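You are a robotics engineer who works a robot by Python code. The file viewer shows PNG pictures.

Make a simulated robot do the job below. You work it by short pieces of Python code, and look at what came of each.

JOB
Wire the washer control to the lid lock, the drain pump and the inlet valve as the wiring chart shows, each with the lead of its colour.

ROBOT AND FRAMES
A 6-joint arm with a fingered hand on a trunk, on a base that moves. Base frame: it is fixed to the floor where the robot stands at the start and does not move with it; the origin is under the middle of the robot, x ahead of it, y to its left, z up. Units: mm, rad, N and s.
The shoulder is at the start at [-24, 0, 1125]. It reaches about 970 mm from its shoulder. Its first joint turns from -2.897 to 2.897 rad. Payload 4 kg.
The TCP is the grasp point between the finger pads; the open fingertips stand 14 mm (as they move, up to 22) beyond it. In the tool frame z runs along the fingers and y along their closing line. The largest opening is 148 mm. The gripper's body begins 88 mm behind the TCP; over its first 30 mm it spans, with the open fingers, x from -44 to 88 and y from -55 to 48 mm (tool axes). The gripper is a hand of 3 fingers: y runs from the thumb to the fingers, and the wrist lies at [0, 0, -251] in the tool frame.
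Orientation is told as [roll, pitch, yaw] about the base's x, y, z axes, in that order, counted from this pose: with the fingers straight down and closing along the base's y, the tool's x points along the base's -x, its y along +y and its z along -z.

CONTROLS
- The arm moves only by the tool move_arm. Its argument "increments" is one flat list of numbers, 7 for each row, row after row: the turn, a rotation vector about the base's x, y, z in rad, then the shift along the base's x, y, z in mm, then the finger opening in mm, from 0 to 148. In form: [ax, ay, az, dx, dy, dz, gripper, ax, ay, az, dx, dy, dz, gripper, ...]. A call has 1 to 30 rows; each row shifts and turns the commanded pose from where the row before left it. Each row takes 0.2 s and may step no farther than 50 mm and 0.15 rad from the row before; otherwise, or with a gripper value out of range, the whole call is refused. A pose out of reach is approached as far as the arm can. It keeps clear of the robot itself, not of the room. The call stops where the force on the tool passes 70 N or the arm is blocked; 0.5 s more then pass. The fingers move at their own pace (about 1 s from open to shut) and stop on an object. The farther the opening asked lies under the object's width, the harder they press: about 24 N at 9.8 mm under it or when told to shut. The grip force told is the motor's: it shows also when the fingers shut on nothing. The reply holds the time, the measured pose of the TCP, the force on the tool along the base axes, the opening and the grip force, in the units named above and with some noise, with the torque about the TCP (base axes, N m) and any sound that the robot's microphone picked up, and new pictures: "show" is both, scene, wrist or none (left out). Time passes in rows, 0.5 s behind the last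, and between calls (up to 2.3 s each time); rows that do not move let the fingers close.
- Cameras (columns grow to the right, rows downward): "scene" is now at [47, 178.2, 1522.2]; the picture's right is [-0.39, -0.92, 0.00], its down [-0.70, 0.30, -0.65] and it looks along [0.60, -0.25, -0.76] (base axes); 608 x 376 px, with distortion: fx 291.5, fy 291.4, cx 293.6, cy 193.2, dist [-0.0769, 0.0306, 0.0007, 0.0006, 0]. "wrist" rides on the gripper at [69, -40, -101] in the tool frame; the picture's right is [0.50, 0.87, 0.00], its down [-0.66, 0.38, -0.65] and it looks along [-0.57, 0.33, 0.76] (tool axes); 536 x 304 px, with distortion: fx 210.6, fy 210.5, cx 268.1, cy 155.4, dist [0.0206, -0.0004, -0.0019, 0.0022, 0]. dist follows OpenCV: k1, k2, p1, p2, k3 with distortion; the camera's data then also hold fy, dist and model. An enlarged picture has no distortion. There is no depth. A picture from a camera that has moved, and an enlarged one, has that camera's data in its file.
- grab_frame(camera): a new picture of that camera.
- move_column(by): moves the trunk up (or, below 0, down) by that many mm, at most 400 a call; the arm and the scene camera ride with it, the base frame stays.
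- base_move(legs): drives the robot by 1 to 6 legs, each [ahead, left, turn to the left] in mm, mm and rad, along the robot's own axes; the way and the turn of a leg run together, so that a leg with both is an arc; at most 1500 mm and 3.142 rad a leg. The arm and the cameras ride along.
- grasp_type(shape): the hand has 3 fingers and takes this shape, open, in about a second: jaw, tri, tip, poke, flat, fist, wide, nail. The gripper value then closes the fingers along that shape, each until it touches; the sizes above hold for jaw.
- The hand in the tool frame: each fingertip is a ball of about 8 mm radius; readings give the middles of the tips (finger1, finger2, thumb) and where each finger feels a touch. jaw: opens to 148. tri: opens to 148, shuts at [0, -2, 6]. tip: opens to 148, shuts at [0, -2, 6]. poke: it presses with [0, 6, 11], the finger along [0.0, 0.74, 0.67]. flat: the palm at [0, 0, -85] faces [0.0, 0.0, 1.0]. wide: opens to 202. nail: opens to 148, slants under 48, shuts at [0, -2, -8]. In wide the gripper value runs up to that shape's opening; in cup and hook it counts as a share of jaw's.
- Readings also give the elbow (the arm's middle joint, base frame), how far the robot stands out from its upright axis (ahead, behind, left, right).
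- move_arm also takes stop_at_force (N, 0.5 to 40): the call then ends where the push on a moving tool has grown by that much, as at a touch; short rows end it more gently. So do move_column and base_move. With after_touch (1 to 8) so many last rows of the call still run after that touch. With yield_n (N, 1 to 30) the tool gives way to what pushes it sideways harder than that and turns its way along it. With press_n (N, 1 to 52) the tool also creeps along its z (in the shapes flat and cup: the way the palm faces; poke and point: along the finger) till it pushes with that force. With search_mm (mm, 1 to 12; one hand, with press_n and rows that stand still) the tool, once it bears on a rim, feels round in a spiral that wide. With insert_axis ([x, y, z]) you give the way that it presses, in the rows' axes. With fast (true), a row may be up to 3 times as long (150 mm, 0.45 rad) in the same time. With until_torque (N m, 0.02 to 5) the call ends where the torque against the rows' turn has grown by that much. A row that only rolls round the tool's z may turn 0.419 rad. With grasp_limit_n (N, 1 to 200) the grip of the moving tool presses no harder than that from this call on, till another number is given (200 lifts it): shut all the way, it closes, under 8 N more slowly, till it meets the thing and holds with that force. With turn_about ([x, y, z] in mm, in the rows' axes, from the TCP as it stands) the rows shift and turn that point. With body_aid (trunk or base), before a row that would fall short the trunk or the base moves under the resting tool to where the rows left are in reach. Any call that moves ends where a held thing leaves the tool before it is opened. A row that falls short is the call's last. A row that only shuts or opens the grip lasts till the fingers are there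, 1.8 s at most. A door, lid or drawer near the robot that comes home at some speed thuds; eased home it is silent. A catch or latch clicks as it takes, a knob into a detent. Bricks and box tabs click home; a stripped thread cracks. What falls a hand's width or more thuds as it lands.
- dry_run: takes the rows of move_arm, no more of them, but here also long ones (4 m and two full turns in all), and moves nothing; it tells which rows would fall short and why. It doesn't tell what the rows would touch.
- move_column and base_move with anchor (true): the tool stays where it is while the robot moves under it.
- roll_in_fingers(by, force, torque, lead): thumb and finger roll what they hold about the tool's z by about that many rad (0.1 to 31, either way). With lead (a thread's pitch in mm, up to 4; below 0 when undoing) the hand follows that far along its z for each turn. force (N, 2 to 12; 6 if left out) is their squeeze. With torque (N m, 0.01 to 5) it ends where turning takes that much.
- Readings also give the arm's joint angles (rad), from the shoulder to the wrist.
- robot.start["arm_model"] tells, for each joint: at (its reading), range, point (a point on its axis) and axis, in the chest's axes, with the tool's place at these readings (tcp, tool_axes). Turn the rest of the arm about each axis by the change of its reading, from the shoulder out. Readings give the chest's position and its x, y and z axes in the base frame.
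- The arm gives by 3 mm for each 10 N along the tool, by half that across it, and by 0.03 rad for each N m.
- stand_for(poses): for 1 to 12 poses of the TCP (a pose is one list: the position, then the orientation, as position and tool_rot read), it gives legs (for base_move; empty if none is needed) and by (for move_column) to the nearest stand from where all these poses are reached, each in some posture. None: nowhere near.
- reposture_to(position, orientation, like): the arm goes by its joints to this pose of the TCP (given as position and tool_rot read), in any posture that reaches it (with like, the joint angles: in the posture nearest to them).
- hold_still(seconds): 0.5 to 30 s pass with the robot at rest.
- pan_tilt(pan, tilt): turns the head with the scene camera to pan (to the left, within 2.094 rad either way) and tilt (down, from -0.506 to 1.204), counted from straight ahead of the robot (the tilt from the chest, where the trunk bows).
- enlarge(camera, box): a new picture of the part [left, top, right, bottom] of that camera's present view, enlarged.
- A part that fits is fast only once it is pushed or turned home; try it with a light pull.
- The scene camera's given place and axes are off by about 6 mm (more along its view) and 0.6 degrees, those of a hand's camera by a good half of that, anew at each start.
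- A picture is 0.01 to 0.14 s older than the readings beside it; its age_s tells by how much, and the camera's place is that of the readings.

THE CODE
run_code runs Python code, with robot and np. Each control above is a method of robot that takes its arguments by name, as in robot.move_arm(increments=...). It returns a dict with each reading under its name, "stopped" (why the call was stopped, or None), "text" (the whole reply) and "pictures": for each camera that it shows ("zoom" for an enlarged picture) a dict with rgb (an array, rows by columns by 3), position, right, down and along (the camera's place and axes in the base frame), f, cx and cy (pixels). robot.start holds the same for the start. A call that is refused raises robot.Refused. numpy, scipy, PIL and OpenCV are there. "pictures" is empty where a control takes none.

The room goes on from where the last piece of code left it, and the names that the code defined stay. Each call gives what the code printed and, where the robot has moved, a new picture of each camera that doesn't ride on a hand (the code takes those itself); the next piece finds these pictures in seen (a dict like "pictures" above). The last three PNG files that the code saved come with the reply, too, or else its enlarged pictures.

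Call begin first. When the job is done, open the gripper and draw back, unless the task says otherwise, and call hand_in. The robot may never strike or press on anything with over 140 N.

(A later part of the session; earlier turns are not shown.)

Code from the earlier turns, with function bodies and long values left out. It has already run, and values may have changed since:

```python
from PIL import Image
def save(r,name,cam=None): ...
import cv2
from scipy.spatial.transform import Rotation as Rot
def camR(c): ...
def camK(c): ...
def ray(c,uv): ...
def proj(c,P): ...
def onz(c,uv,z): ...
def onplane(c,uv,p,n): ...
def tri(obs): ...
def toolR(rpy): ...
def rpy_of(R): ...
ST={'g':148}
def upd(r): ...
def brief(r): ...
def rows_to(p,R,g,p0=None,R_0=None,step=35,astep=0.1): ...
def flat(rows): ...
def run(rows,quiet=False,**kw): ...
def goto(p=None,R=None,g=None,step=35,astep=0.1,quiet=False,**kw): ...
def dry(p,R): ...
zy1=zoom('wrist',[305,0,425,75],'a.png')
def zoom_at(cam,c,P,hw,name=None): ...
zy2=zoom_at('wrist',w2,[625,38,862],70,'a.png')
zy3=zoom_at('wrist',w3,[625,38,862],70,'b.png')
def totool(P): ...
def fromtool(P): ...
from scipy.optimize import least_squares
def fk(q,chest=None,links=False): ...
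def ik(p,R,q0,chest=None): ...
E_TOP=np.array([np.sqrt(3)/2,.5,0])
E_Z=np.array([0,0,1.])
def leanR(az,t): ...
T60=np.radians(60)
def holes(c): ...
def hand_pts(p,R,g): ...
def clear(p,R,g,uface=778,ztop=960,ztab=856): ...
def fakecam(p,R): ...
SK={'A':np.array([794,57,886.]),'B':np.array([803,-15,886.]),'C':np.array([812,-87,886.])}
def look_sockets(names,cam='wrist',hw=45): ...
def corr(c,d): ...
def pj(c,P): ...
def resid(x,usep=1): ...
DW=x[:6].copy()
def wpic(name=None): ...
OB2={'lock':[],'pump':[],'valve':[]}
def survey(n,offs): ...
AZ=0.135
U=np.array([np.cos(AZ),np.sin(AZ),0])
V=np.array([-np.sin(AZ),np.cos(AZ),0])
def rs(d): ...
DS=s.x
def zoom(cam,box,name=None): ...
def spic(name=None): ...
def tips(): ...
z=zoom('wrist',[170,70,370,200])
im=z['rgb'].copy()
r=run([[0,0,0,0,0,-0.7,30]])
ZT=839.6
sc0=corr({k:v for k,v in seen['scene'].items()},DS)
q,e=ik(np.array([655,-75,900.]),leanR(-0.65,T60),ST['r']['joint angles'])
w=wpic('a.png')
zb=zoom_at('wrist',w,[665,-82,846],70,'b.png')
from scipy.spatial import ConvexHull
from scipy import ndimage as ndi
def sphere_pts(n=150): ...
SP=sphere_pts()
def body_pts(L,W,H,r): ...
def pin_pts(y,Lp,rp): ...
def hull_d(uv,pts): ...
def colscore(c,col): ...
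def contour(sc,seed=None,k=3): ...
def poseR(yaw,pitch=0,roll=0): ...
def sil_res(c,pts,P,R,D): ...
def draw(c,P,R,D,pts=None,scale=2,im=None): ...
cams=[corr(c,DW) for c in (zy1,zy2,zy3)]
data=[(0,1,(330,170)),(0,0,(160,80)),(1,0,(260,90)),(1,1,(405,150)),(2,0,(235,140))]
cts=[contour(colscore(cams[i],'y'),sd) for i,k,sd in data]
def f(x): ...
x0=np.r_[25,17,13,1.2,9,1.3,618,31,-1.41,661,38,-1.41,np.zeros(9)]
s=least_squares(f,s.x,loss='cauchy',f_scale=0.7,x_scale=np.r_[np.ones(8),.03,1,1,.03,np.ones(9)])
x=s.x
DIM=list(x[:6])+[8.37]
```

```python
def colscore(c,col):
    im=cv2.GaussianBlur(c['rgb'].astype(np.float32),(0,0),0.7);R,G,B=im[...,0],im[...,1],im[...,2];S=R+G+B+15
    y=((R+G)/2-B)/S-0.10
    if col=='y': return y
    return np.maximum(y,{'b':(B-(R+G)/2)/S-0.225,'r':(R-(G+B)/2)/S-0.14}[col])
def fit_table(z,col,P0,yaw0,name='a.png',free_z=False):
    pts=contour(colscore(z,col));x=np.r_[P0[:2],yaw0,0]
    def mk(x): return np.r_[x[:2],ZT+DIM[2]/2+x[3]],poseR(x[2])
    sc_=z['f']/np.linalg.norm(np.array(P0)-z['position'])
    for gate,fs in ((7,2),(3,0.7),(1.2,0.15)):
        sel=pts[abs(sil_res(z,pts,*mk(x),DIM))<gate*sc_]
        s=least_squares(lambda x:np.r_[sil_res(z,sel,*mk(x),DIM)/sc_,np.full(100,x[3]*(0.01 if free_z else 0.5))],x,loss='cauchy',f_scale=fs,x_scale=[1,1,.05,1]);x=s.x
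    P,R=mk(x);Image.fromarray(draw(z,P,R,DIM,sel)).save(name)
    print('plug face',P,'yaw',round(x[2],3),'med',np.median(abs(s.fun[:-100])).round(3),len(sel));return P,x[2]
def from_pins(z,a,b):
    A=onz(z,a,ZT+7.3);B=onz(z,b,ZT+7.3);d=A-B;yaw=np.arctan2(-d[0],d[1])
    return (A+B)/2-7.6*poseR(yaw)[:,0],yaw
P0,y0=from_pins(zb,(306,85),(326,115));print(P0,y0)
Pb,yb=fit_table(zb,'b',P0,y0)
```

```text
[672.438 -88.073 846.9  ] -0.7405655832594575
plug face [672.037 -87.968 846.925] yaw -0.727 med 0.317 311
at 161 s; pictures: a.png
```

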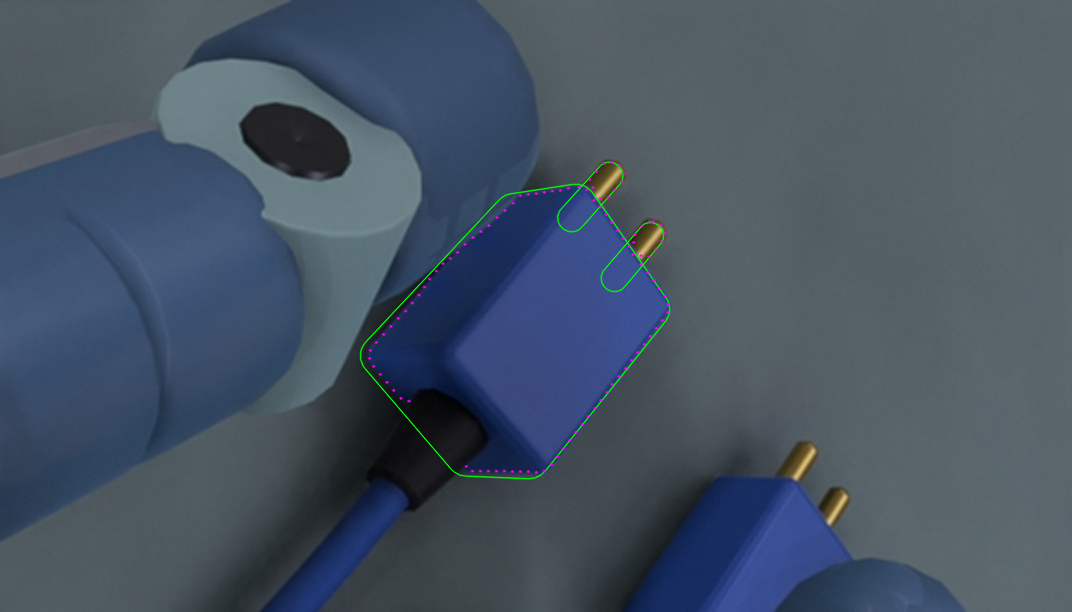

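```python
def edges(c,col,P,R,D,rng=5,step=3):
    L,W,H,r,Lp,rp,hs=D
    im=cv2.GaussianBlur(c['rgb'].astype(np.float32),(0,0),0.8);sc=colscore(c,col);Hh,Ww=sc.shape
    uvs=[pj(c,m@R.T+P)[0] for m in (body_pts(L,W,H,r),pin_pts(hs/2,Lp,rp),pin_pts(-hs/2,Lp,rp))];out=[]
    ts=np.arange(-rng,rng+.01,.25)
    for k,uv in enumerate(uvs):
        v=uv[ConvexHull(uv).vertices];v=np.r_[v,v[:1]];sl=np.r_[0,np.cumsum(np.linalg.norm(np.diff(v,axis=0),axis=1))]
        at=lambda s:np.c_[np.interp(s%sl[-1],sl,v[:,0]),np.interp(s%sl[-1],sl,v[:,1])]
        ss=np.arange(0,sl[-1],step if k==0 else step/2);p=at(ss);t=at(ss+1.5)-at(ss-1.5);t/=np.linalg.norm(t,axis=1)[:,None];n=np.c_[t[:,1],-t[:,0]]
        ok=np.ones(len(p),bool)
        for j,o in enumerate(uvs):
            if j!=k: ok&=hull_d(o,p)>3
        ok&=(p[:,0]>rng+1)&(p[:,1]>rng+1)&(p[:,0]<Ww-rng-2)&(p[:,1]<Hh-rng-2)
        for a,b in zip(p[ok],n[ok]):
            q=a+ts[:,None]*b;pr=np.stack([ndi.map_coordinates(im[...,i],[q[:,1],q[:,0]],order=1) for i in range(3)],1)
            ch=np.c_[pr[:,0]-pr[:,2],pr[:,1]-(pr[:,0]+pr[:,2])/2,0.25*pr.mean(1)]
            g=np.linalg.norm(ndi.gaussian_filter1d(ch,2.5,axis=0,order=1,mode='nearest'),axis=1)*4
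            i=g.argmax()
            if i<2 or i>len(ts)-3 or g[i]<2.0: continue
            e=q[i];ins=e-3*b;ous=e+4*b
            if ndi.map_coordinates(sc,[[ins[1]],[ins[0]]],order=1)[0]<-0.01 or ndi.map_coordinates(sc,[[ous[1]],[ous[0]]],order=1,mode='nearest')[0]>0.01: continue
            out.append(e)
    return np.array(out)
x=np.r_[DIM[:6],618.138,30.5,-1.398,661.378,38.003,-1.396,0.669,-0.205,-2.058,-1.114,0.668,-1.218,-0.034,-0.17,-0.476]
for it in range(2):
    cts=[edges(cams[i],'y',np.r_[x[6+3*k:8+3*k],ZT+x[2]/2]+x[12+3*i:15+3*i],poseR(x[8+3*k]),list(x[:6])+[8.37]) for i,k,sd in data]
    s=least_squares(f,x,loss='cauchy',f_scale=0.7,x_scale=np.r_[np.ones(8),.03,1,1,.03,np.ones(9)]);x=s.x;print(x,np.median(abs(s.fun)))
DIM=list(x[:6])+[8.37]
def refine(z,col,P,R,sig_p=(3,3,3),sig_r=(.2,.2,.2),name='a.png',rngs=(9,5,3)):
    P0=np.array(P,float);Rr=R.copy();x=np.zeros(6);sc_=z['f']/np.linalg.norm(P0-z['position'])
    mk=lambda x:(P0+x[:3],Rot.from_rotvec(x[3:]).as_matrix()@Rr)
    sg=np.r_[sig_p,sig_r]
    for rng in rngs:
        e=edges(z,col,*mk(x),DIM,rng=rng)
        def ff(x):
            d=sil_res(z,e,*mk(x),DIM)/sc_;c_=0.04*rng
            return np.r_[np.sign(d)*c_*np.sqrt(np.log1p((d/c_)**2))/0.25,x/sg]
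        s=least_squares(ff,x,x_scale=[1,1,1,.05,.05,.05],diff_step=None);x=s.x
    P,R=mk(x)
    if name: Image.fromarray(draw(z,P,R,DIM,e)).save(name)
    cov=np.linalg.inv(s.jac.T@s.jac)
    print('face',P,'ypr',Rot.from_matrix(R).as_euler('ZYX'),'n',len(e),'med px',np.median(abs(sil_res(z,e,P,R,DIM))).round(2),'sd',np.sqrt(np.diag(cov)))
    return P,R
Pb,Rb=refine(zb,'b',Pb,poseR(yb),sig_p=(3,3,1),sig_r=(.005,.005,.2))
P2,R2=refine(zb,'b',Pb,Rb,name='b.png')
```

```text
[ 25.993  17.985  14.096   1.681   8.808   1.442 618.192  30.801  -1.397 661.43   38.278  -1.396   0.563  -0.256  -1.677  -1.286   0.686  -0.709  -0.048
  -0.129   0.084] 0.12667208718342238
[ 25.996  17.989  14.076   1.675   8.811   1.438 618.186  30.793  -1.397 661.425  38.266  -1.396   0.566  -0.247  -1.667  -1.27    0.673  -0.725  -0.047
  -0.135   0.067] 0.03582140597978167
face [672.331 -88.966 845.878] ypr [-0.709  0.001  0.001] n 174 med px 0.18 sd [0.051 0.184 0.235 0.004 0.004 0.003]
face [672.339 -89.003 845.822] ypr [-0.709  0.003  0.003] n 174 med px 0.2 sd [0.056 0.199 0.248 0.009 0.01  0.004]
at 161 s; pictures: a.png, b.png
```

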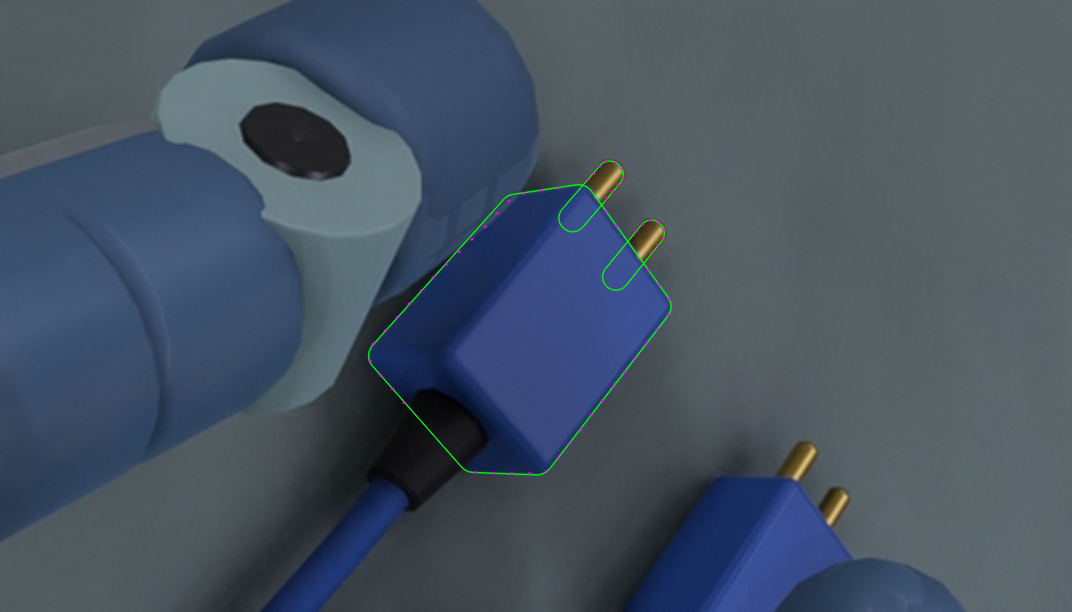

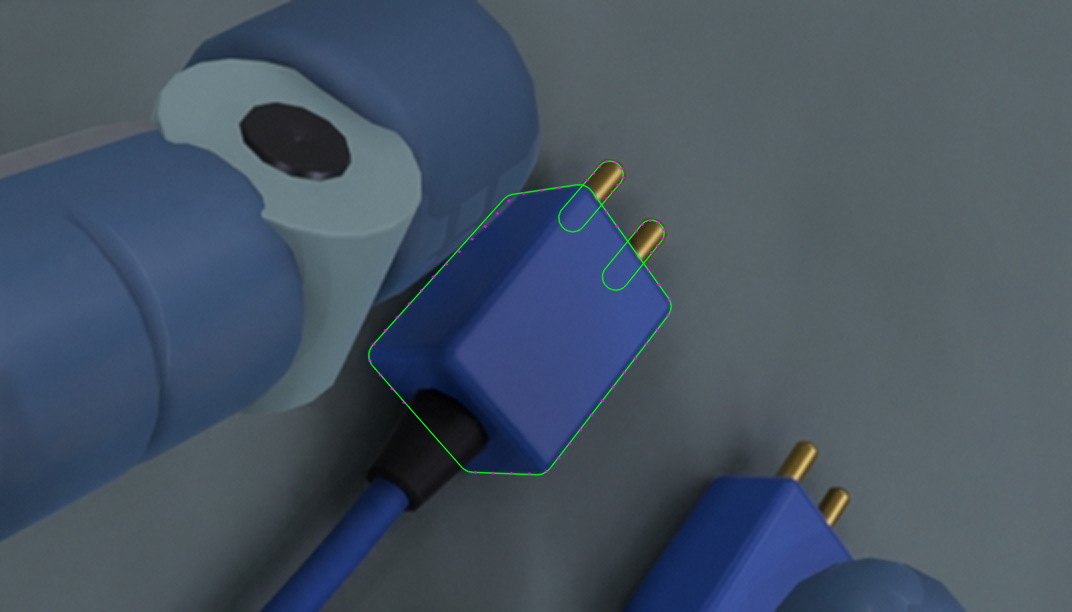

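```python
goto(ST['p']+[0,0,45],quiet=True)
upd(robot.grasp_type(shape='tri'));ST['g']=148
for g in (90,60,48,40): run([[0,0,0,0,0,0,g]]*2,quiet=True)
def grasp_pose(P,yaw,back=18.5,t=T60,h=10.3):
    R=leanR(yaw,t);pin=np.r_[(P-back*poseR(yaw)[:,0])[:2],ZT+h]
    return pin-R@(-10.7*E_TOP+6*E_Z),R
yb=Rot.from_matrix(Rb).as_euler('ZYX')[0]
pg,Rg=grasp_pose(Pb,yb);print(pg)
goto(pg+[0,0,40],Rg,quiet=True)
goto(pg+[0,0,22],Rg)
w=wpic();z=zoom_at('wrist',w,Pb-10*Rb[:,0],80,'b.png')
Pb,Rb=refine(z,'b',Pb,Rb,sig_p=(3,3,1),sig_r=(.005,.005,.2),rngs=(14,7,3))
print((tips()-Pb)@Rb)
```

```text
[658.408 -77.02  862.166]
t 169.6 pos [657.7, -76.6, 882.4] rot [0.715, 0.851, -2.998] F [0.3, -0.3, -0.1] T [0.02, -0.01, 0.01] gap 39.8 0.0 stop None
face [671.833 -88.062 847.253] ypr [-0.709  0.001  0.001] n 113 med px 0.2 sd [0.055 0.334 0.364 0.005 0.005 0.005]
[[  1.322   0.202  55.747]
 [-20.09  -24.469  20.418]
 [-19.964  24.277  20.591]]
at 170 s; pictures: scene, b.png, a.png
```

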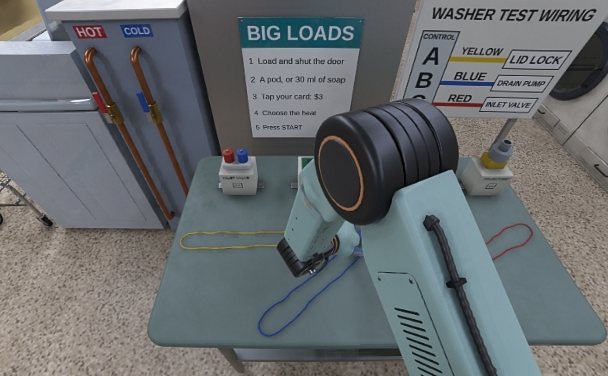

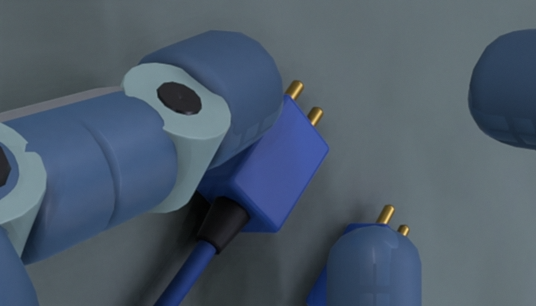

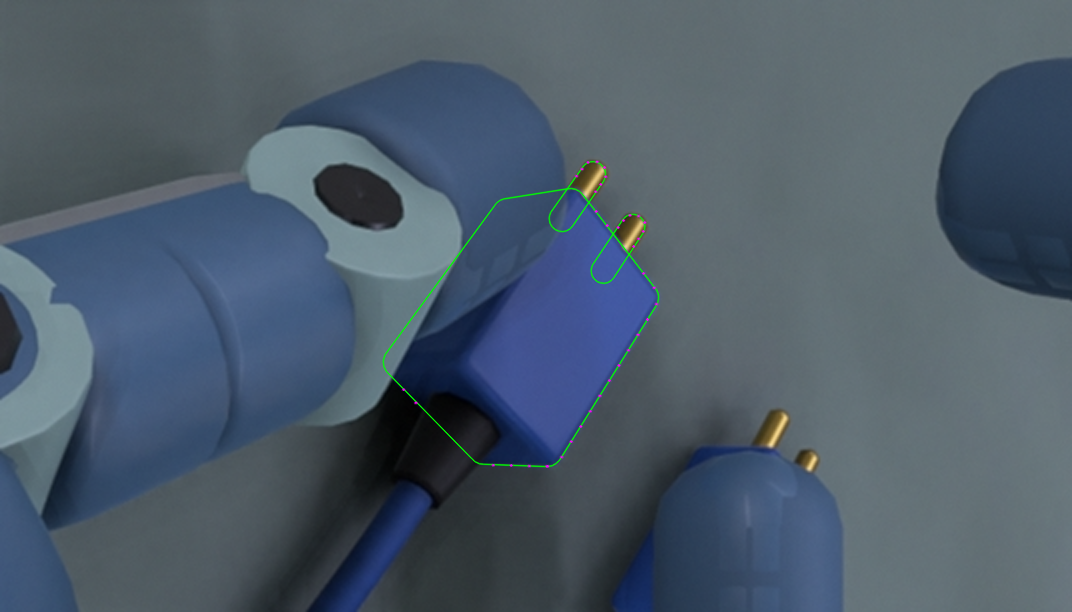

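```python
run([[0,0,0,0,0,0,34]]*2,quiet=True)
r=run([[0,0,0,0,0,-3,34]]*4+[[0,0,0,0,0,-1,34]]*14,stop_at_force=2.5);print(r.get('touch'));print(tips());print((tips()-Pb)@Rb)
w=wpic('b.png');z=zoom_at('wrist',w,Pb-10*Rb[:,0],80,'c.png')
Pb2,Rb2=refine(z,'b',Pb,Rb,sig_p=(3,3,1),sig_r=(.005,.005,.2),rngs=(14,7,3))
```

```text
t 172.4 pos [660.2, -76.6, 871.2] rot [0.717, 0.85, -2.996] F [1.4, -0.4, 1.5] T [-0.06, 0.06, 0.03] gap 33.9 0.1 stop stopped in row 8: the force on the tool changed by as much as was asked; the commanded pose now lies on the row's line, as far along as the tool got
[None, [-33.3, 22.1, 1.3], None]
[[672.75  -86.879 888.622]
 [645.085 -91.662 860.035]
 [673.535 -59.47  857.959]]
[[ -0.103   1.525  41.368]
 [-17.975 -20.131  12.784]
 [-17.322  22.824  10.678]]
face [673.212 -87.742 847.14 ] ypr [-0.708  0.001  0.002] n 136 med px 0.2 sd [0.046 0.228 0.228 0.004 0.004 0.004]
at 172 s; pictures: scene, b.png, c.png, a.png
```

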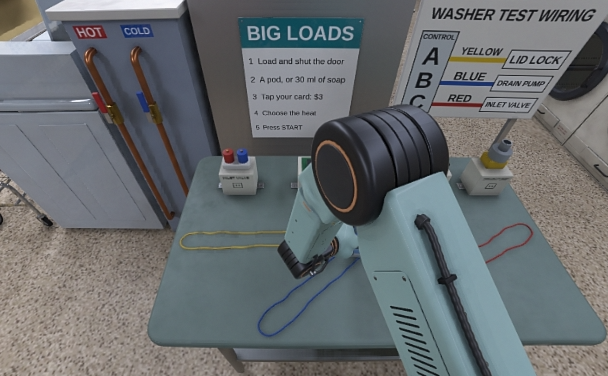

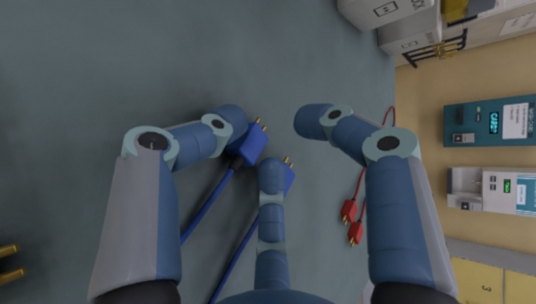

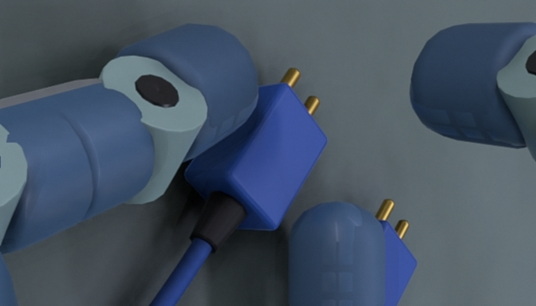

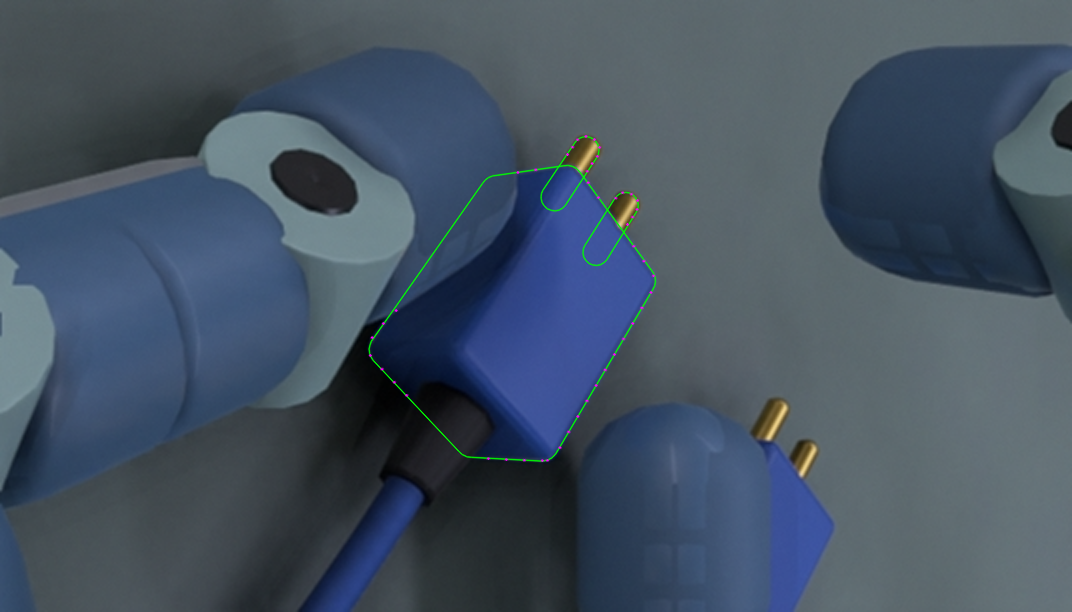

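```python
fb=Rb[:,0].copy();fb[2]=0;lb=np.cross([0,0,1],fb)
run([[0,0,0,0,0,5,34]],quiet=True)
run([[0,0,0,*(-fb*7),34]]*2,quiet=True)
r=run([[0,0,0,0,0,-2,34]]*5,stop_at_force=2.5);print(r.get('touch'));print((tips()-Pb2)@Rb2, tips()[:,2]-ZT)
w=wpic('b.png');z=zoom_at('wrist',w,Pb-10*Rb[:,0]-lb*15,100,'c.png')
```

```text
t 175.4 pos [649.2, -68.1, 866.2] rot [0.715, 0.851, -2.998] F [-0.5, -0.1, -0.2] T [-0.02, 0.01, -0.01] gap 33.5 0.0 stop None
None
[[-14.813  -0.315  36.468]
 [-31.584 -22.752   5.636]
 [-32.031  21.01    5.795]] [44.017 13.153 13.395]
at 175 s; pictures: scene, b.png, c.png
```

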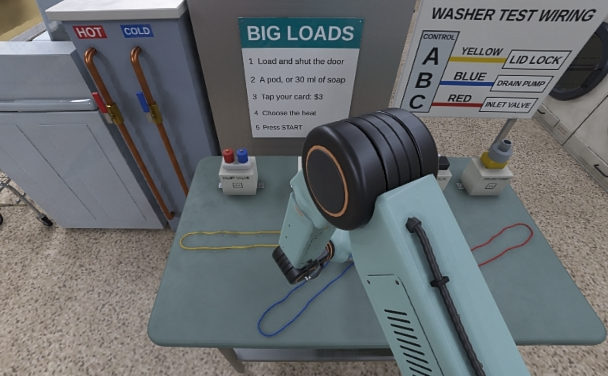

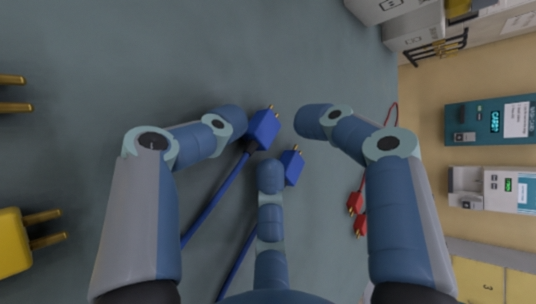

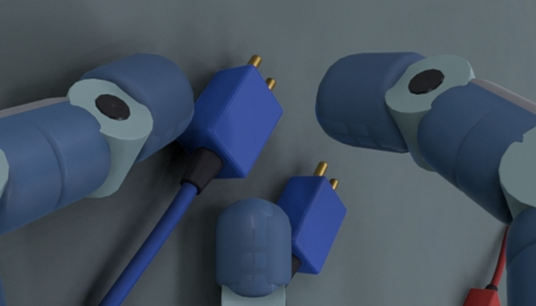

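```python
r=run([[0,0,0,*(fb*2),40]]*7,stop_at_force=4);print(r.get('touch'));print((tips()-Pb2)@Rb2, tips()[:,2]-ZT)
w=wpic('b.png');z=zoom_at('wrist',w,Pb-10*Rb[:,0]-lb*15,100,'c.png')
Pb2,Rb2=refine(z,'b',Pb2,Rb2,sig_p=(3,3,1),sig_r=(.005,.005,.2),rngs=(14,7,3));print((tips()-Pb2)@Rb2)
```

```text
t 177.2 pos [659.7, -76.6, 865.9] rot [0.715, 0.849, -2.998] F [0.5, 0.0, 0.0] T [-0.02, 0.03, -0.01] gap 39.1 0.1 stop None
None
[[  2.057  -0.647  40.172]
 [-18.634 -23.856   3.459]
 [-19.068  23.332   3.934]] [47.71  10.966 11.53 ]
face [673.214 -87.969 846.852] ypr [-0.711  0.002  0.003] n 127 med px 0.21 sd [0.054 0.22  0.216 0.005 0.005 0.004]
[[  1.849  -0.419  40.464]
 [-18.73  -23.726   3.749]
 [-19.281  23.461   4.164]]
at 177 s; pictures: scene, b.png, c.png, a.png
```

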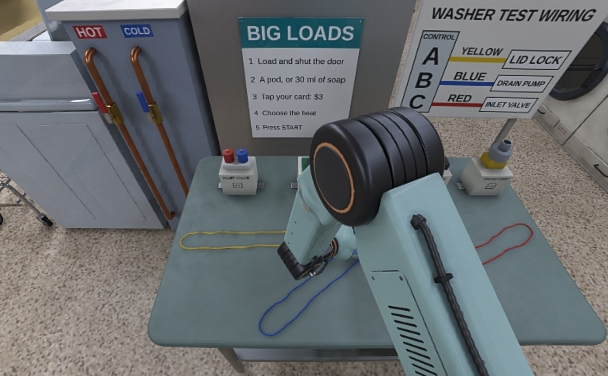

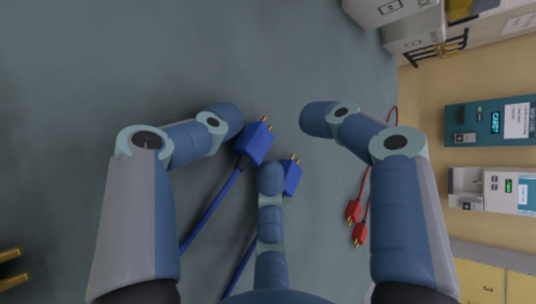

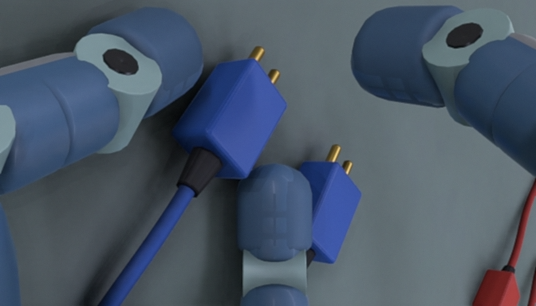

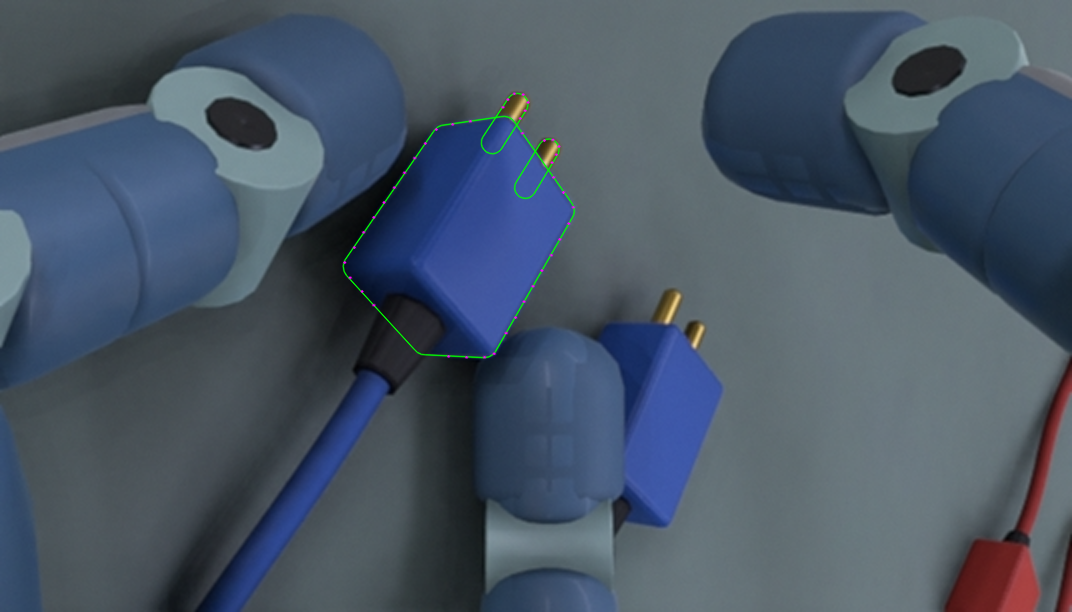

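```python
def status():
    r=ST['r'];print('gap',r['finger_gap'],'gf',r['gripper_force'],'tips',r['fingertips'],'touch',r.get('touch'))
run([[0,0,0,0,0,0,31]]*2,quiet=True)
r=run([[0,0,0,0,0,-0.6,31]]*9,stop_at_force=2);status();print((tips()-Pb2)@Rb2, tips()[:,2]-ZT)
for g in (26,21,16):
    r=run([[0,0,0,0,0,0,g]]*3);status()
print((tips()-Pb2)@Rb2)
w=wpic('b.png');z=zoom_at('wrist',w,Pb-10*Rb[:,0],70,'c.png')
```

```text
t 180.3 pos [660.5, -77.0, 862.4] rot [0.715, 0.851, -2.998] F [-1.0, 0.4, 0.6] T [0.04, -0.03, -0.03] gap 30.9 0.1 stop stopped in row 9: the force on the tool changed by as much as was asked; the commanded pose now lies on the row's line, as far along as the tool got
gap 30.9 gf 0.1 tips [[20.9, 12.3, 5.9], [-20.0, 12.8, 6.2], [-0.2, -23.4, 5.6]] touch [None, None, [-5.0, -25.4, 15.4]]
[[  0.325  -0.172  33.644]
 [-16.932 -21.038   2.986]
 [-17.778  20.214   2.396]] [40.895 10.207  9.748]
t 181.1 pos [660.6, -76.9, 862.3] rot [0.715, 0.849, -2.998] F [-0.21, 0.08, 0.27] T [-0.01, -0.01, 0.0] gap 25.7 0.1 stop None
gap 25.7 gf 0.1 tips [[18.4, 10.3, 6.0], [-18.4, 11.0, 6.5], [0.1, -20.9, 7.3]] touch None
t 182.6 pos [660.6, -76.9, 862.3] rot [0.715, 0.849, -2.998] F [-0.02, -0.07, -0.12] T [-0.01, 0.01, 0.03] gap 22.3 4.3 stop None
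gap 22.3 gf 4.3 tips [[11.0, 5.9, 2.7], [-14.7, 7.7, 4.9], [-0.1, -17.7, 5.3]] touch [None, [-12.3, 3.3, 4.0], [-2.0, -12.9, 5.8]]
t 183.9 pos [660.6, -76.9, 862.3] rot [0.715, 0.849, -2.998] F [0.03, 0.16, 0.08] T [-0.03, 0.0, 0.0] gap 19.9 6.9 stop None
gap 19.9 gf 6.9 tips [[6.0, 4.3, 0.4], [-14.7, 7.7, 5.0], [0.1, -16.7, 4.7]] touch [None, [-11.2, 2.8, 5.1], [-2.4, -12.6, 5.1]]
[[-12.818  -0.514  21.59 ]
 [-16.94  -13.843   5.263]
 [-16.792  14.69    5.862]]
at 184 s; pictures: scene, b.png, c.png
```

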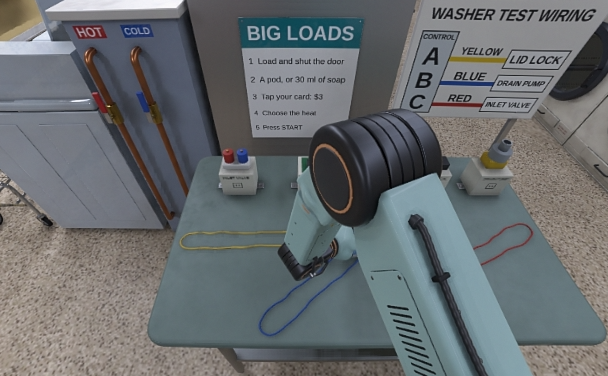

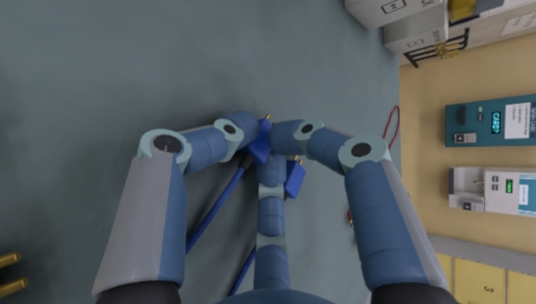

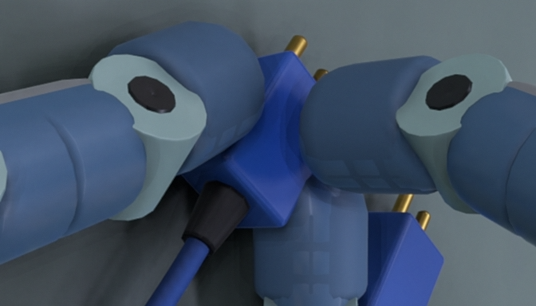

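```python
run([[0,0,0,0,0,0,29]]*3);status()
run([[0,0,0,0,0,0,24]]*3);status()
r=run([[0,0,0,0,0,-0.5,24]]*9,stop_at_force=3);status();print((tips()-Pb2)@Rb2, tips()[:,2]-ZT)
r=run([[0,0,0,0,0,-0.4,19]]*3);status();print((tips()-Pb2)@Rb2, tips()[:,2]-ZT)
for t in r['touch']:
    if t is not None: print((fromtool(t)-Pb2)@Rb2)
w=wpic('b.png');z=zoom_at('wrist',w,Pb-10*Rb[:,0],60,'c.png')
```

```text
t 185.4 pos [660.6, -76.9, 862.3] rot [0.715, 0.851, -2.998] F [-0.05, 0.07, -0.03] T [-0.01, -0.03, -0.01] gap 27.8 0.0 stop None
gap 27.8 gf 0.0 tips [[19.2, 11.2, 5.4], [-18.6, 11.0, 6.3], [0.1, -22.6, 6.3]] touch None
t 186.7 pos [660.6, -76.9, 862.2] rot [0.715, 0.849, -2.998] F [0.06, 0.06, 0.15] T [-0.01, 0.0, 0.01] gap 21.4 0.4 stop None
gap 21.4 gf 0.4 tips [[14.1, 8.2, 5.7], [-16.3, 9.9, 5.9], [-0.4, -17.9, 5.6]] touch [None, [-12.1, 4.2, 5.0], [-2.6, -12.6, 6.3]]
t 188.7 pos [659.8, -77.6, 859.8] rot [0.715, 0.849, -2.998] F [0.9, 0.6, 1.8] T [-0.01, 0.01, 0.01] gap 23.0 0.7 stop stopped in row 7: the force on the tool changed by as much as was asked; the commanded pose now lies on the row's line, as far along as the tool got
gap 23.0 gf 0.7 tips [[16.1, 10.5, 4.9], [-16.3, 9.9, 5.9], [0.0, -18.2, 5.2]] touch [None, [-36.8, 15.2, -3.8], [-3.8, -13.5, 7.2]]
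[[ -3.169  -1.905  27.136]
 [-16.455 -17.613   2.079]
 [-16.913  14.876   2.387]] [34.389  9.31   9.722]
t 189.8 pos [660.7, -75.9, 858.7] rot [0.715, 0.849, -2.998] F [-0.4, -0.1, -0.2] T [-0.02, -0.05, 0.0] gap 20.3 2.8 stop None
gap 20.3 gf 2.8 tips [[11.7, 7.3, 3.7], [-15.2, 10.2, 5.8], [0.2, -16.9, 6.0]] touch [None, [-12.3, 3.9, 4.9], [-3.4, -11.7, 6.0]]
[[ -7.323   0.54   21.93 ]
 [-16.417 -15.449   1.978]
 [-16.238  15.719   1.6  ]] [29.199  9.215  8.936]
[-17.491  -8.54    1.85 ]
[-16.518   9.415   1.17 ]
at 190 s; pictures: scene, b.png, c.png
```

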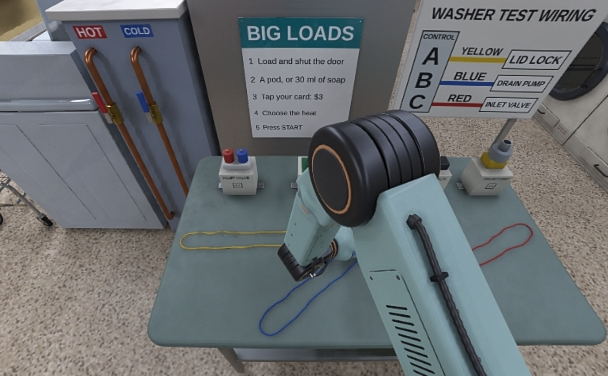

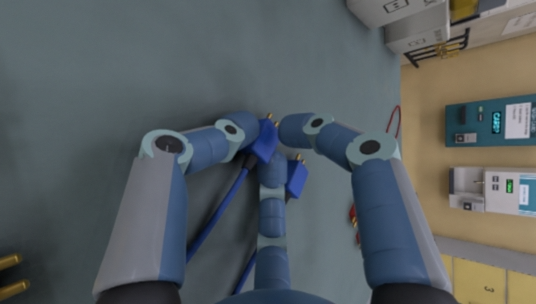

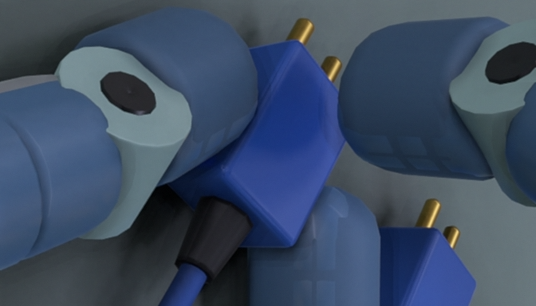

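```python
ims=[]
for g in (15,11,6):
    r=run([[0,0,0,0,0,0,g]]*4);status()
    print([((fromtool(t)-Pb2)@Rb2).round(1) for t in r['touch'] if t is not None])
    w=wpic();z=zoom_at('wrist',w,Pb-10*Rb[:,0],55);ims.append(z['rgb'])
Image.fromarray(np.vstack(ims)).save('a.png')
```

```text
t 190.8 pos [660.8, -75.9, 858.7] rot [0.715, 0.849, -2.998] F [-0.06, 0.21, 0.18] T [-0.01, 0.02, 0.02] gap 18.8 8.5 stop None
gap 18.8 gf 8.5 tips [[4.5, 2.7, -0.2], [-11.7, 10.6, 4.8], [-0.5, -16.4, 5.0]] touch [None, [-10.6, 5.2, 4.7], [-1.9, -11.2, 5.2]]
[array([-16.5,  -8.7,   3.8]), array([-16.4,   9.8,   2.9])]
t 192.1 pos [660.7, -75.9, 858.8] rot [0.715, 0.849, -2.998] F [0.17, -0.25, 0.3] T [0.0, -0.01, 0.0] gap 17.9 12.3 stop None
gap 17.9 gf 12.3 tips [[2.7, 2.2, -1.5], [-12.8, 8.2, 5.1], [-0.5, -16.4, 5.0]] touch [[-2.7, 3.3, 6.2], [-10.7, 5.6, 4.5], [-2.0, -11.1, 5.0]]
[array([-12.4,  -3.2,   8.2]), array([-16.7,  -9.2,   4.1]), array([-16.6,   9.6,   3.1])]
t 193.2 pos [660.7, -75.9, 858.3] rot [0.715, 0.851, -2.998] F [0.01, 0.12, 0.49] T [-0.03, -0.02, -0.02] gap 18.4 16.8 stop None
gap 18.4 gf 16.8 tips [[0.9, 1.8, -2.2], [-13.6, 8.8, 5.1], [-0.5, -16.4, 5.0]] touch [[-1.2, 1.1, 5.9], [-11.0, 3.6, 5.5], [-2.3, -11.1, 4.6]]
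[array([-12.5,  -0.6,   8.1]), array([-16.5,  -7.6,   2. ]), array([-17.1,   9.5,   2.6])]
at 193 s; pictures: scene, a.png
```

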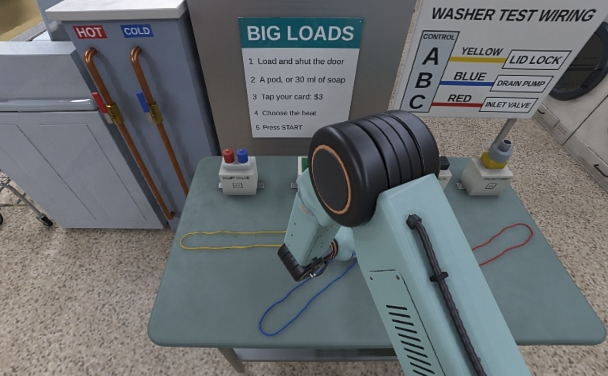

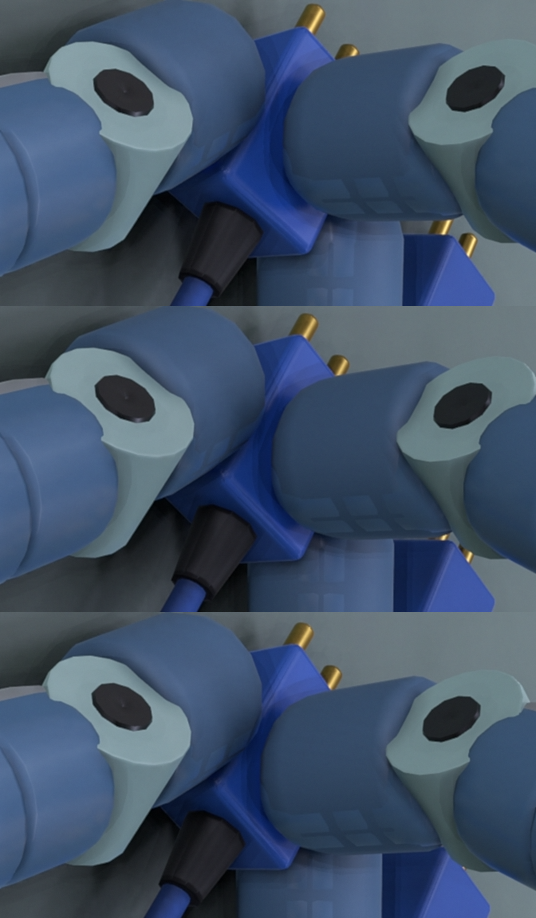

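```python
w=wpic();z=zoom_at('wrist',w,Pb2-10*Rb2[:,0],50)
Ph,Rh=refine(z,'b',Pb2,Rb2,sig_p=(3,3,2),rngs=(14,9,5,3),name='a.png')
HP=totool(Ph);HR=ST['R'].T@Rh
r=run([[0,0,0,0,0,4,6]]*5);status()
def inhand(col,name='b.png',rngs=(14,9,5,3)):
    global HP,HR
    upd(robot.hold_still(seconds=0.5))
    w=wpic();P=fromtool(HP);R=ST['R']@HR;z=zoom_at('wrist',w,P-8*R[:,0],50)
    P,R=refine(z,col,P,R,sig_p=(2,2,2),rngs=rngs,name=name)
    HP=totool(P);HR=ST['R'].T@R;print('in tool',HP);return z,P,R
z,P,R=inhand('b')
```

```text
face [675.025 -88.42  846.628] ypr [-0.692  0.016 -0.009] n 135 med px 0.39 sd [0.059 0.277 0.241 0.01  0.009 0.006]
t 194.4 pos [659.0, -77.0, 878.8] rot [0.712, 0.852, -2.997] F [0.1, 0.4, -0.3] T [-0.06, -0.03, 0.01] gap 18.4 17.4 stop None
gap 18.4 gf 17.4 tips [[0.9, 1.8, -2.2], [-14.2, 7.5, 5.2], [-0.5, -16.4, 5.0]] touch [[-3.5, 1.4, 6.2], [-11.0, 4.2, 5.1], [-1.6, -10.9, 4.2]]
face [673.76  -87.711 865.697] ypr [-0.691  0.046 -0.008] n 128 med px 0.27 sd [0.058 0.282 0.246 0.009 0.009 0.006]
in tool [-1.131 -2.624 22.119]
at 195 s; pictures: scene, a.png, b.png
```

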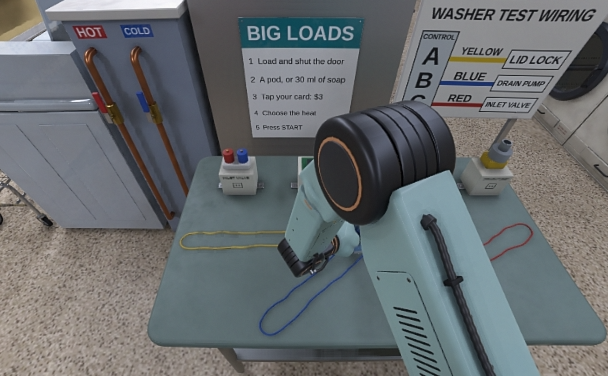

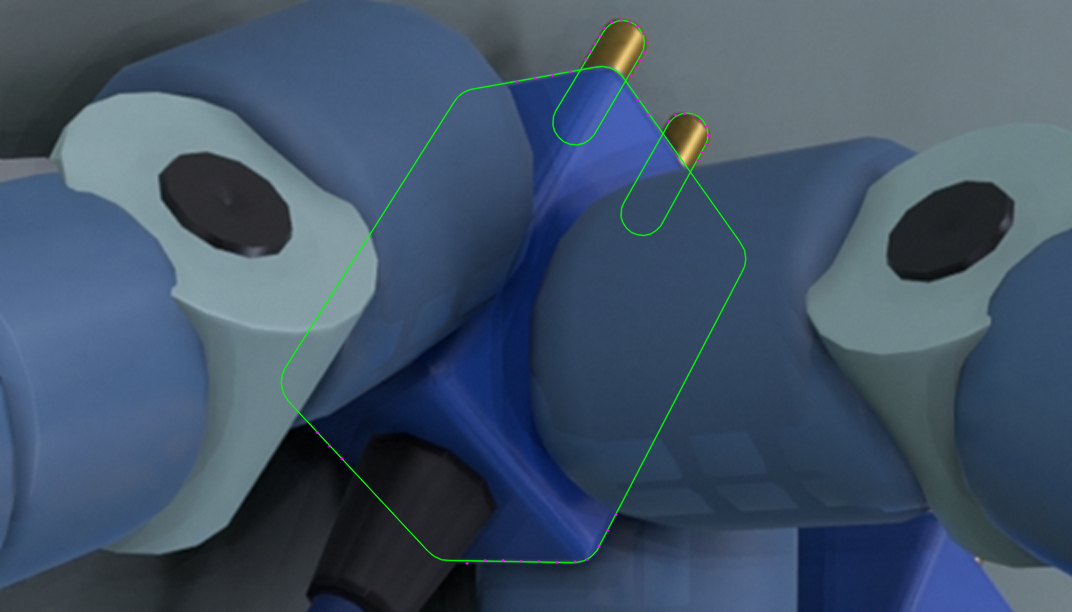

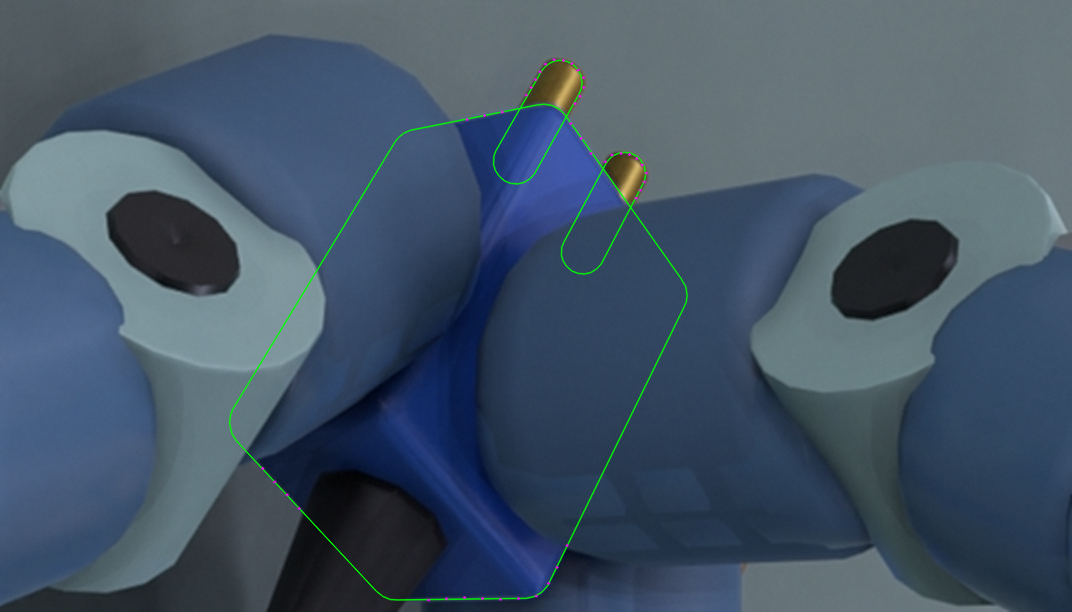

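```python
RS=poseR(AZ)
def tool_for(P,Rp):
    R=Rp@HR.T;return np.array(P)-R@HP,R
def plug_to(P,Rp=RS,step=15,astep=0.06,**kw):
    p,R=tool_for(P,Rp);return goto(p,R,step=step,astep=astep,**kw)
goto(ST['p']+[0,0,25],step=10,quiet=True)
plug_to(SK['B']-U*60+[0,0,5]);status()
plug_to(SK['B']-U*35)
z,P,R=inhand('b',name='a.png')
w=wpic('b.png');res=look_sockets('B',hw=45)
if res: Image.fromarray(res['B'][0]['rgb']).save('c.png');print(onplane(res['B'][0],res['B'][1].mean(0),SK['B'],U),SK['B'])
```

```text
t 199.3 pos [725.4, -19.5, 901.1] rot [0.753, 0.892, -2.143] F [0.3, -0.5, -0.1] T [-0.02, 0.02, 0.03] gap 18.0 23.8 stop None
gap 18.0 gf 23.8 tips [[0.9, 2.1, -0.8], [-14.2, 7.5, 5.2], [0.1, -15.2, 5.6]] touch [[-1.8, -1.5, 6.2], [-11.0, 3.1, 4.6], [-2.5, -11.3, 4.6]]
t 200.2 pos [748.9, -20.8, 897.4] rot [0.763, 0.885, -2.136] F [0.3, -0.4, -0.7] T [-0.01, -0.01, 0.03] gap 18.0 23.8 stop None
face [767.    -17.188 884.784] ypr [0.124 0.036 0.002] n 95 med px 0.28 sd [0.313 0.192 0.297 0.014 0.006 0.007]
in tool [-1.887 -2.469 22.01 ]
[802.628  -9.843 884.874] [802.641  -9.943 884.485]
at 201 s; pictures: scene, a.png, b.png, c.png
```

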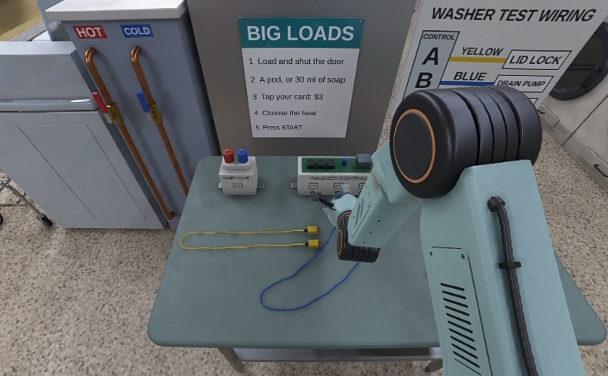

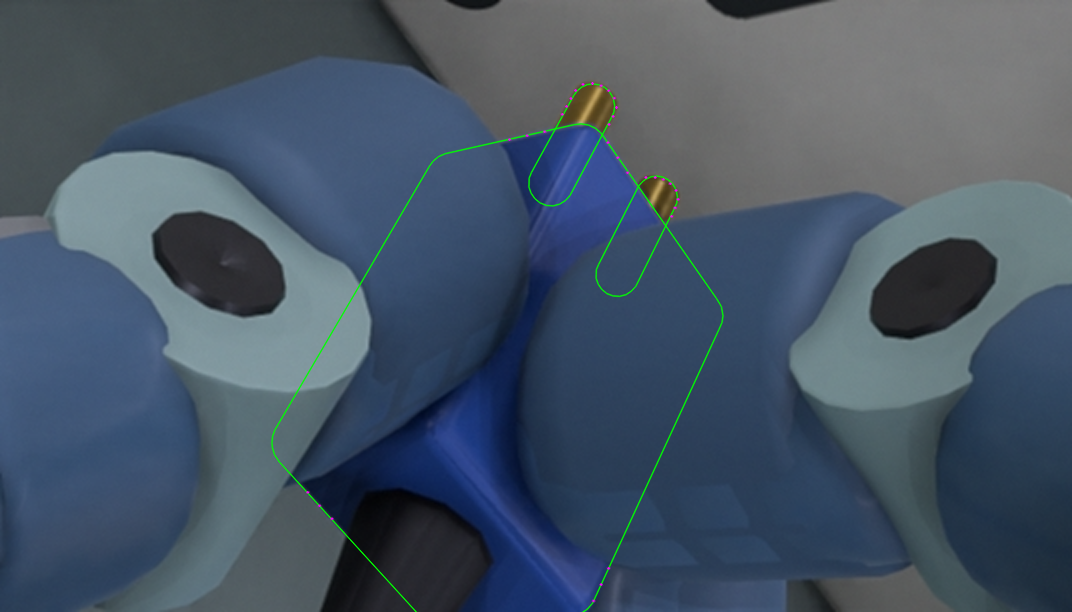

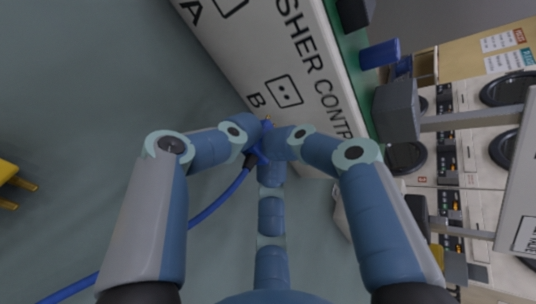

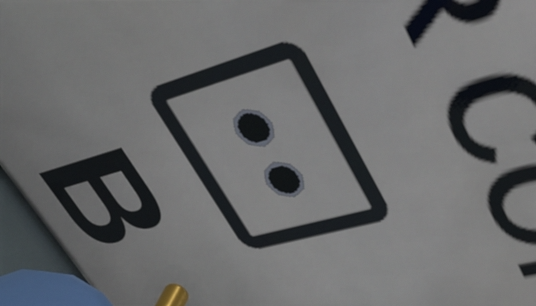

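```python
def rectify(z,C,half=(19,16),k=12):
    v=np.arange(-half[0]*k,half[0]*k+1)/k;h=np.arange(-half[1]*k,half[1]*k+1)/k
    vv,hh=np.meshgrid(-v,-h);P=C+vv[...,None]*V+hh[...,None]*np.array([0,0,1.])
    uv=pj(z,P.reshape(-1,3))[0].reshape(*vv.shape,2).astype(np.float32)
    return cv2.remap(z['rgb'],uv[...,0],uv[...,1],cv2.INTER_CUBIC),v,h
def ringdims(z,h,S):
    C=onplane(z,h.mean(0),S,U);im,v,hh=rectify(z,C);g=im.astype(float).mean(2);o=[]
    for prof,ax in ((np.r_[g[120:150],g[235:265]].mean(0),v),(g[:,150:300].mean(1),hh)):
        d=ndi.gaussian_filter1d(prof,2,order=1);n=len(d)
        for sl in (slice(10,n//2-50),slice(n//2+50,n-10)):
            seg=d[sl];o+= [ax[sl][seg.argmin()],ax[sl][seg.argmax()]]
    a=[onplane(z,uv,S,U) for uv in h]
    return np.array(o),np.linalg.norm(a[0]-a[1]),im
o,hs_,im=ringdims(*res['B'],SK['B']);print(o,hs_);Image.fromarray(im).save('a.png')
for n in OB2:
    for z_,h_ in OB2[n]: o,hs_,_=ringdims(z_,h_,SK[n]);print(n,o,round(hs_,3))
```

```text
[-13.667 -11.5    11.75   13.917 -12.     -9.833   9.917  12.083] 8.407179193370082
lock [-13.583 -11.417  11.583  13.75  -11.917  -9.833   9.75   11.917] 8.324
lock [-13.583 -11.417  11.667  13.833 -12.     -9.833   9.833  11.917] 8.345
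lock [-13.667 -11.583  11.583  13.667 -12.     -9.917   9.75   11.833] 8.347
lock [-13.667 -11.5    11.667  13.75  -12.083 -10.      9.833  11.917] 8.372
pump [-13.667 -11.417  11.667  13.75  -12.     -9.833   9.75   11.917] 8.36
pump [-13.667 -11.5    11.75   13.917 -12.083  -9.917   9.917  12.083] 8.407
pump [-13.75  -11.667  11.583  13.75  -12.083  -9.917   9.833  11.917] 8.394
pump [-13.75  -11.583  11.667  13.833 -12.167 -10.083   9.833  11.917] 8.403
valve [-13.583 -11.417  11.75   13.917 -11.917  -9.75    9.917  12.083] 8.377
valve [-13.667 -11.417  11.75   13.917 -11.917  -9.75    9.917  12.083] 8.381
valve [-13.583 -11.5    11.75   13.833 -12.     -9.833   9.917  12.083] 8.369
valve [-13.667 -11.5    11.75   13.917 -12.083  -9.917  10.083  12.167] 8.418
at 201 s; pictures: a.png
```

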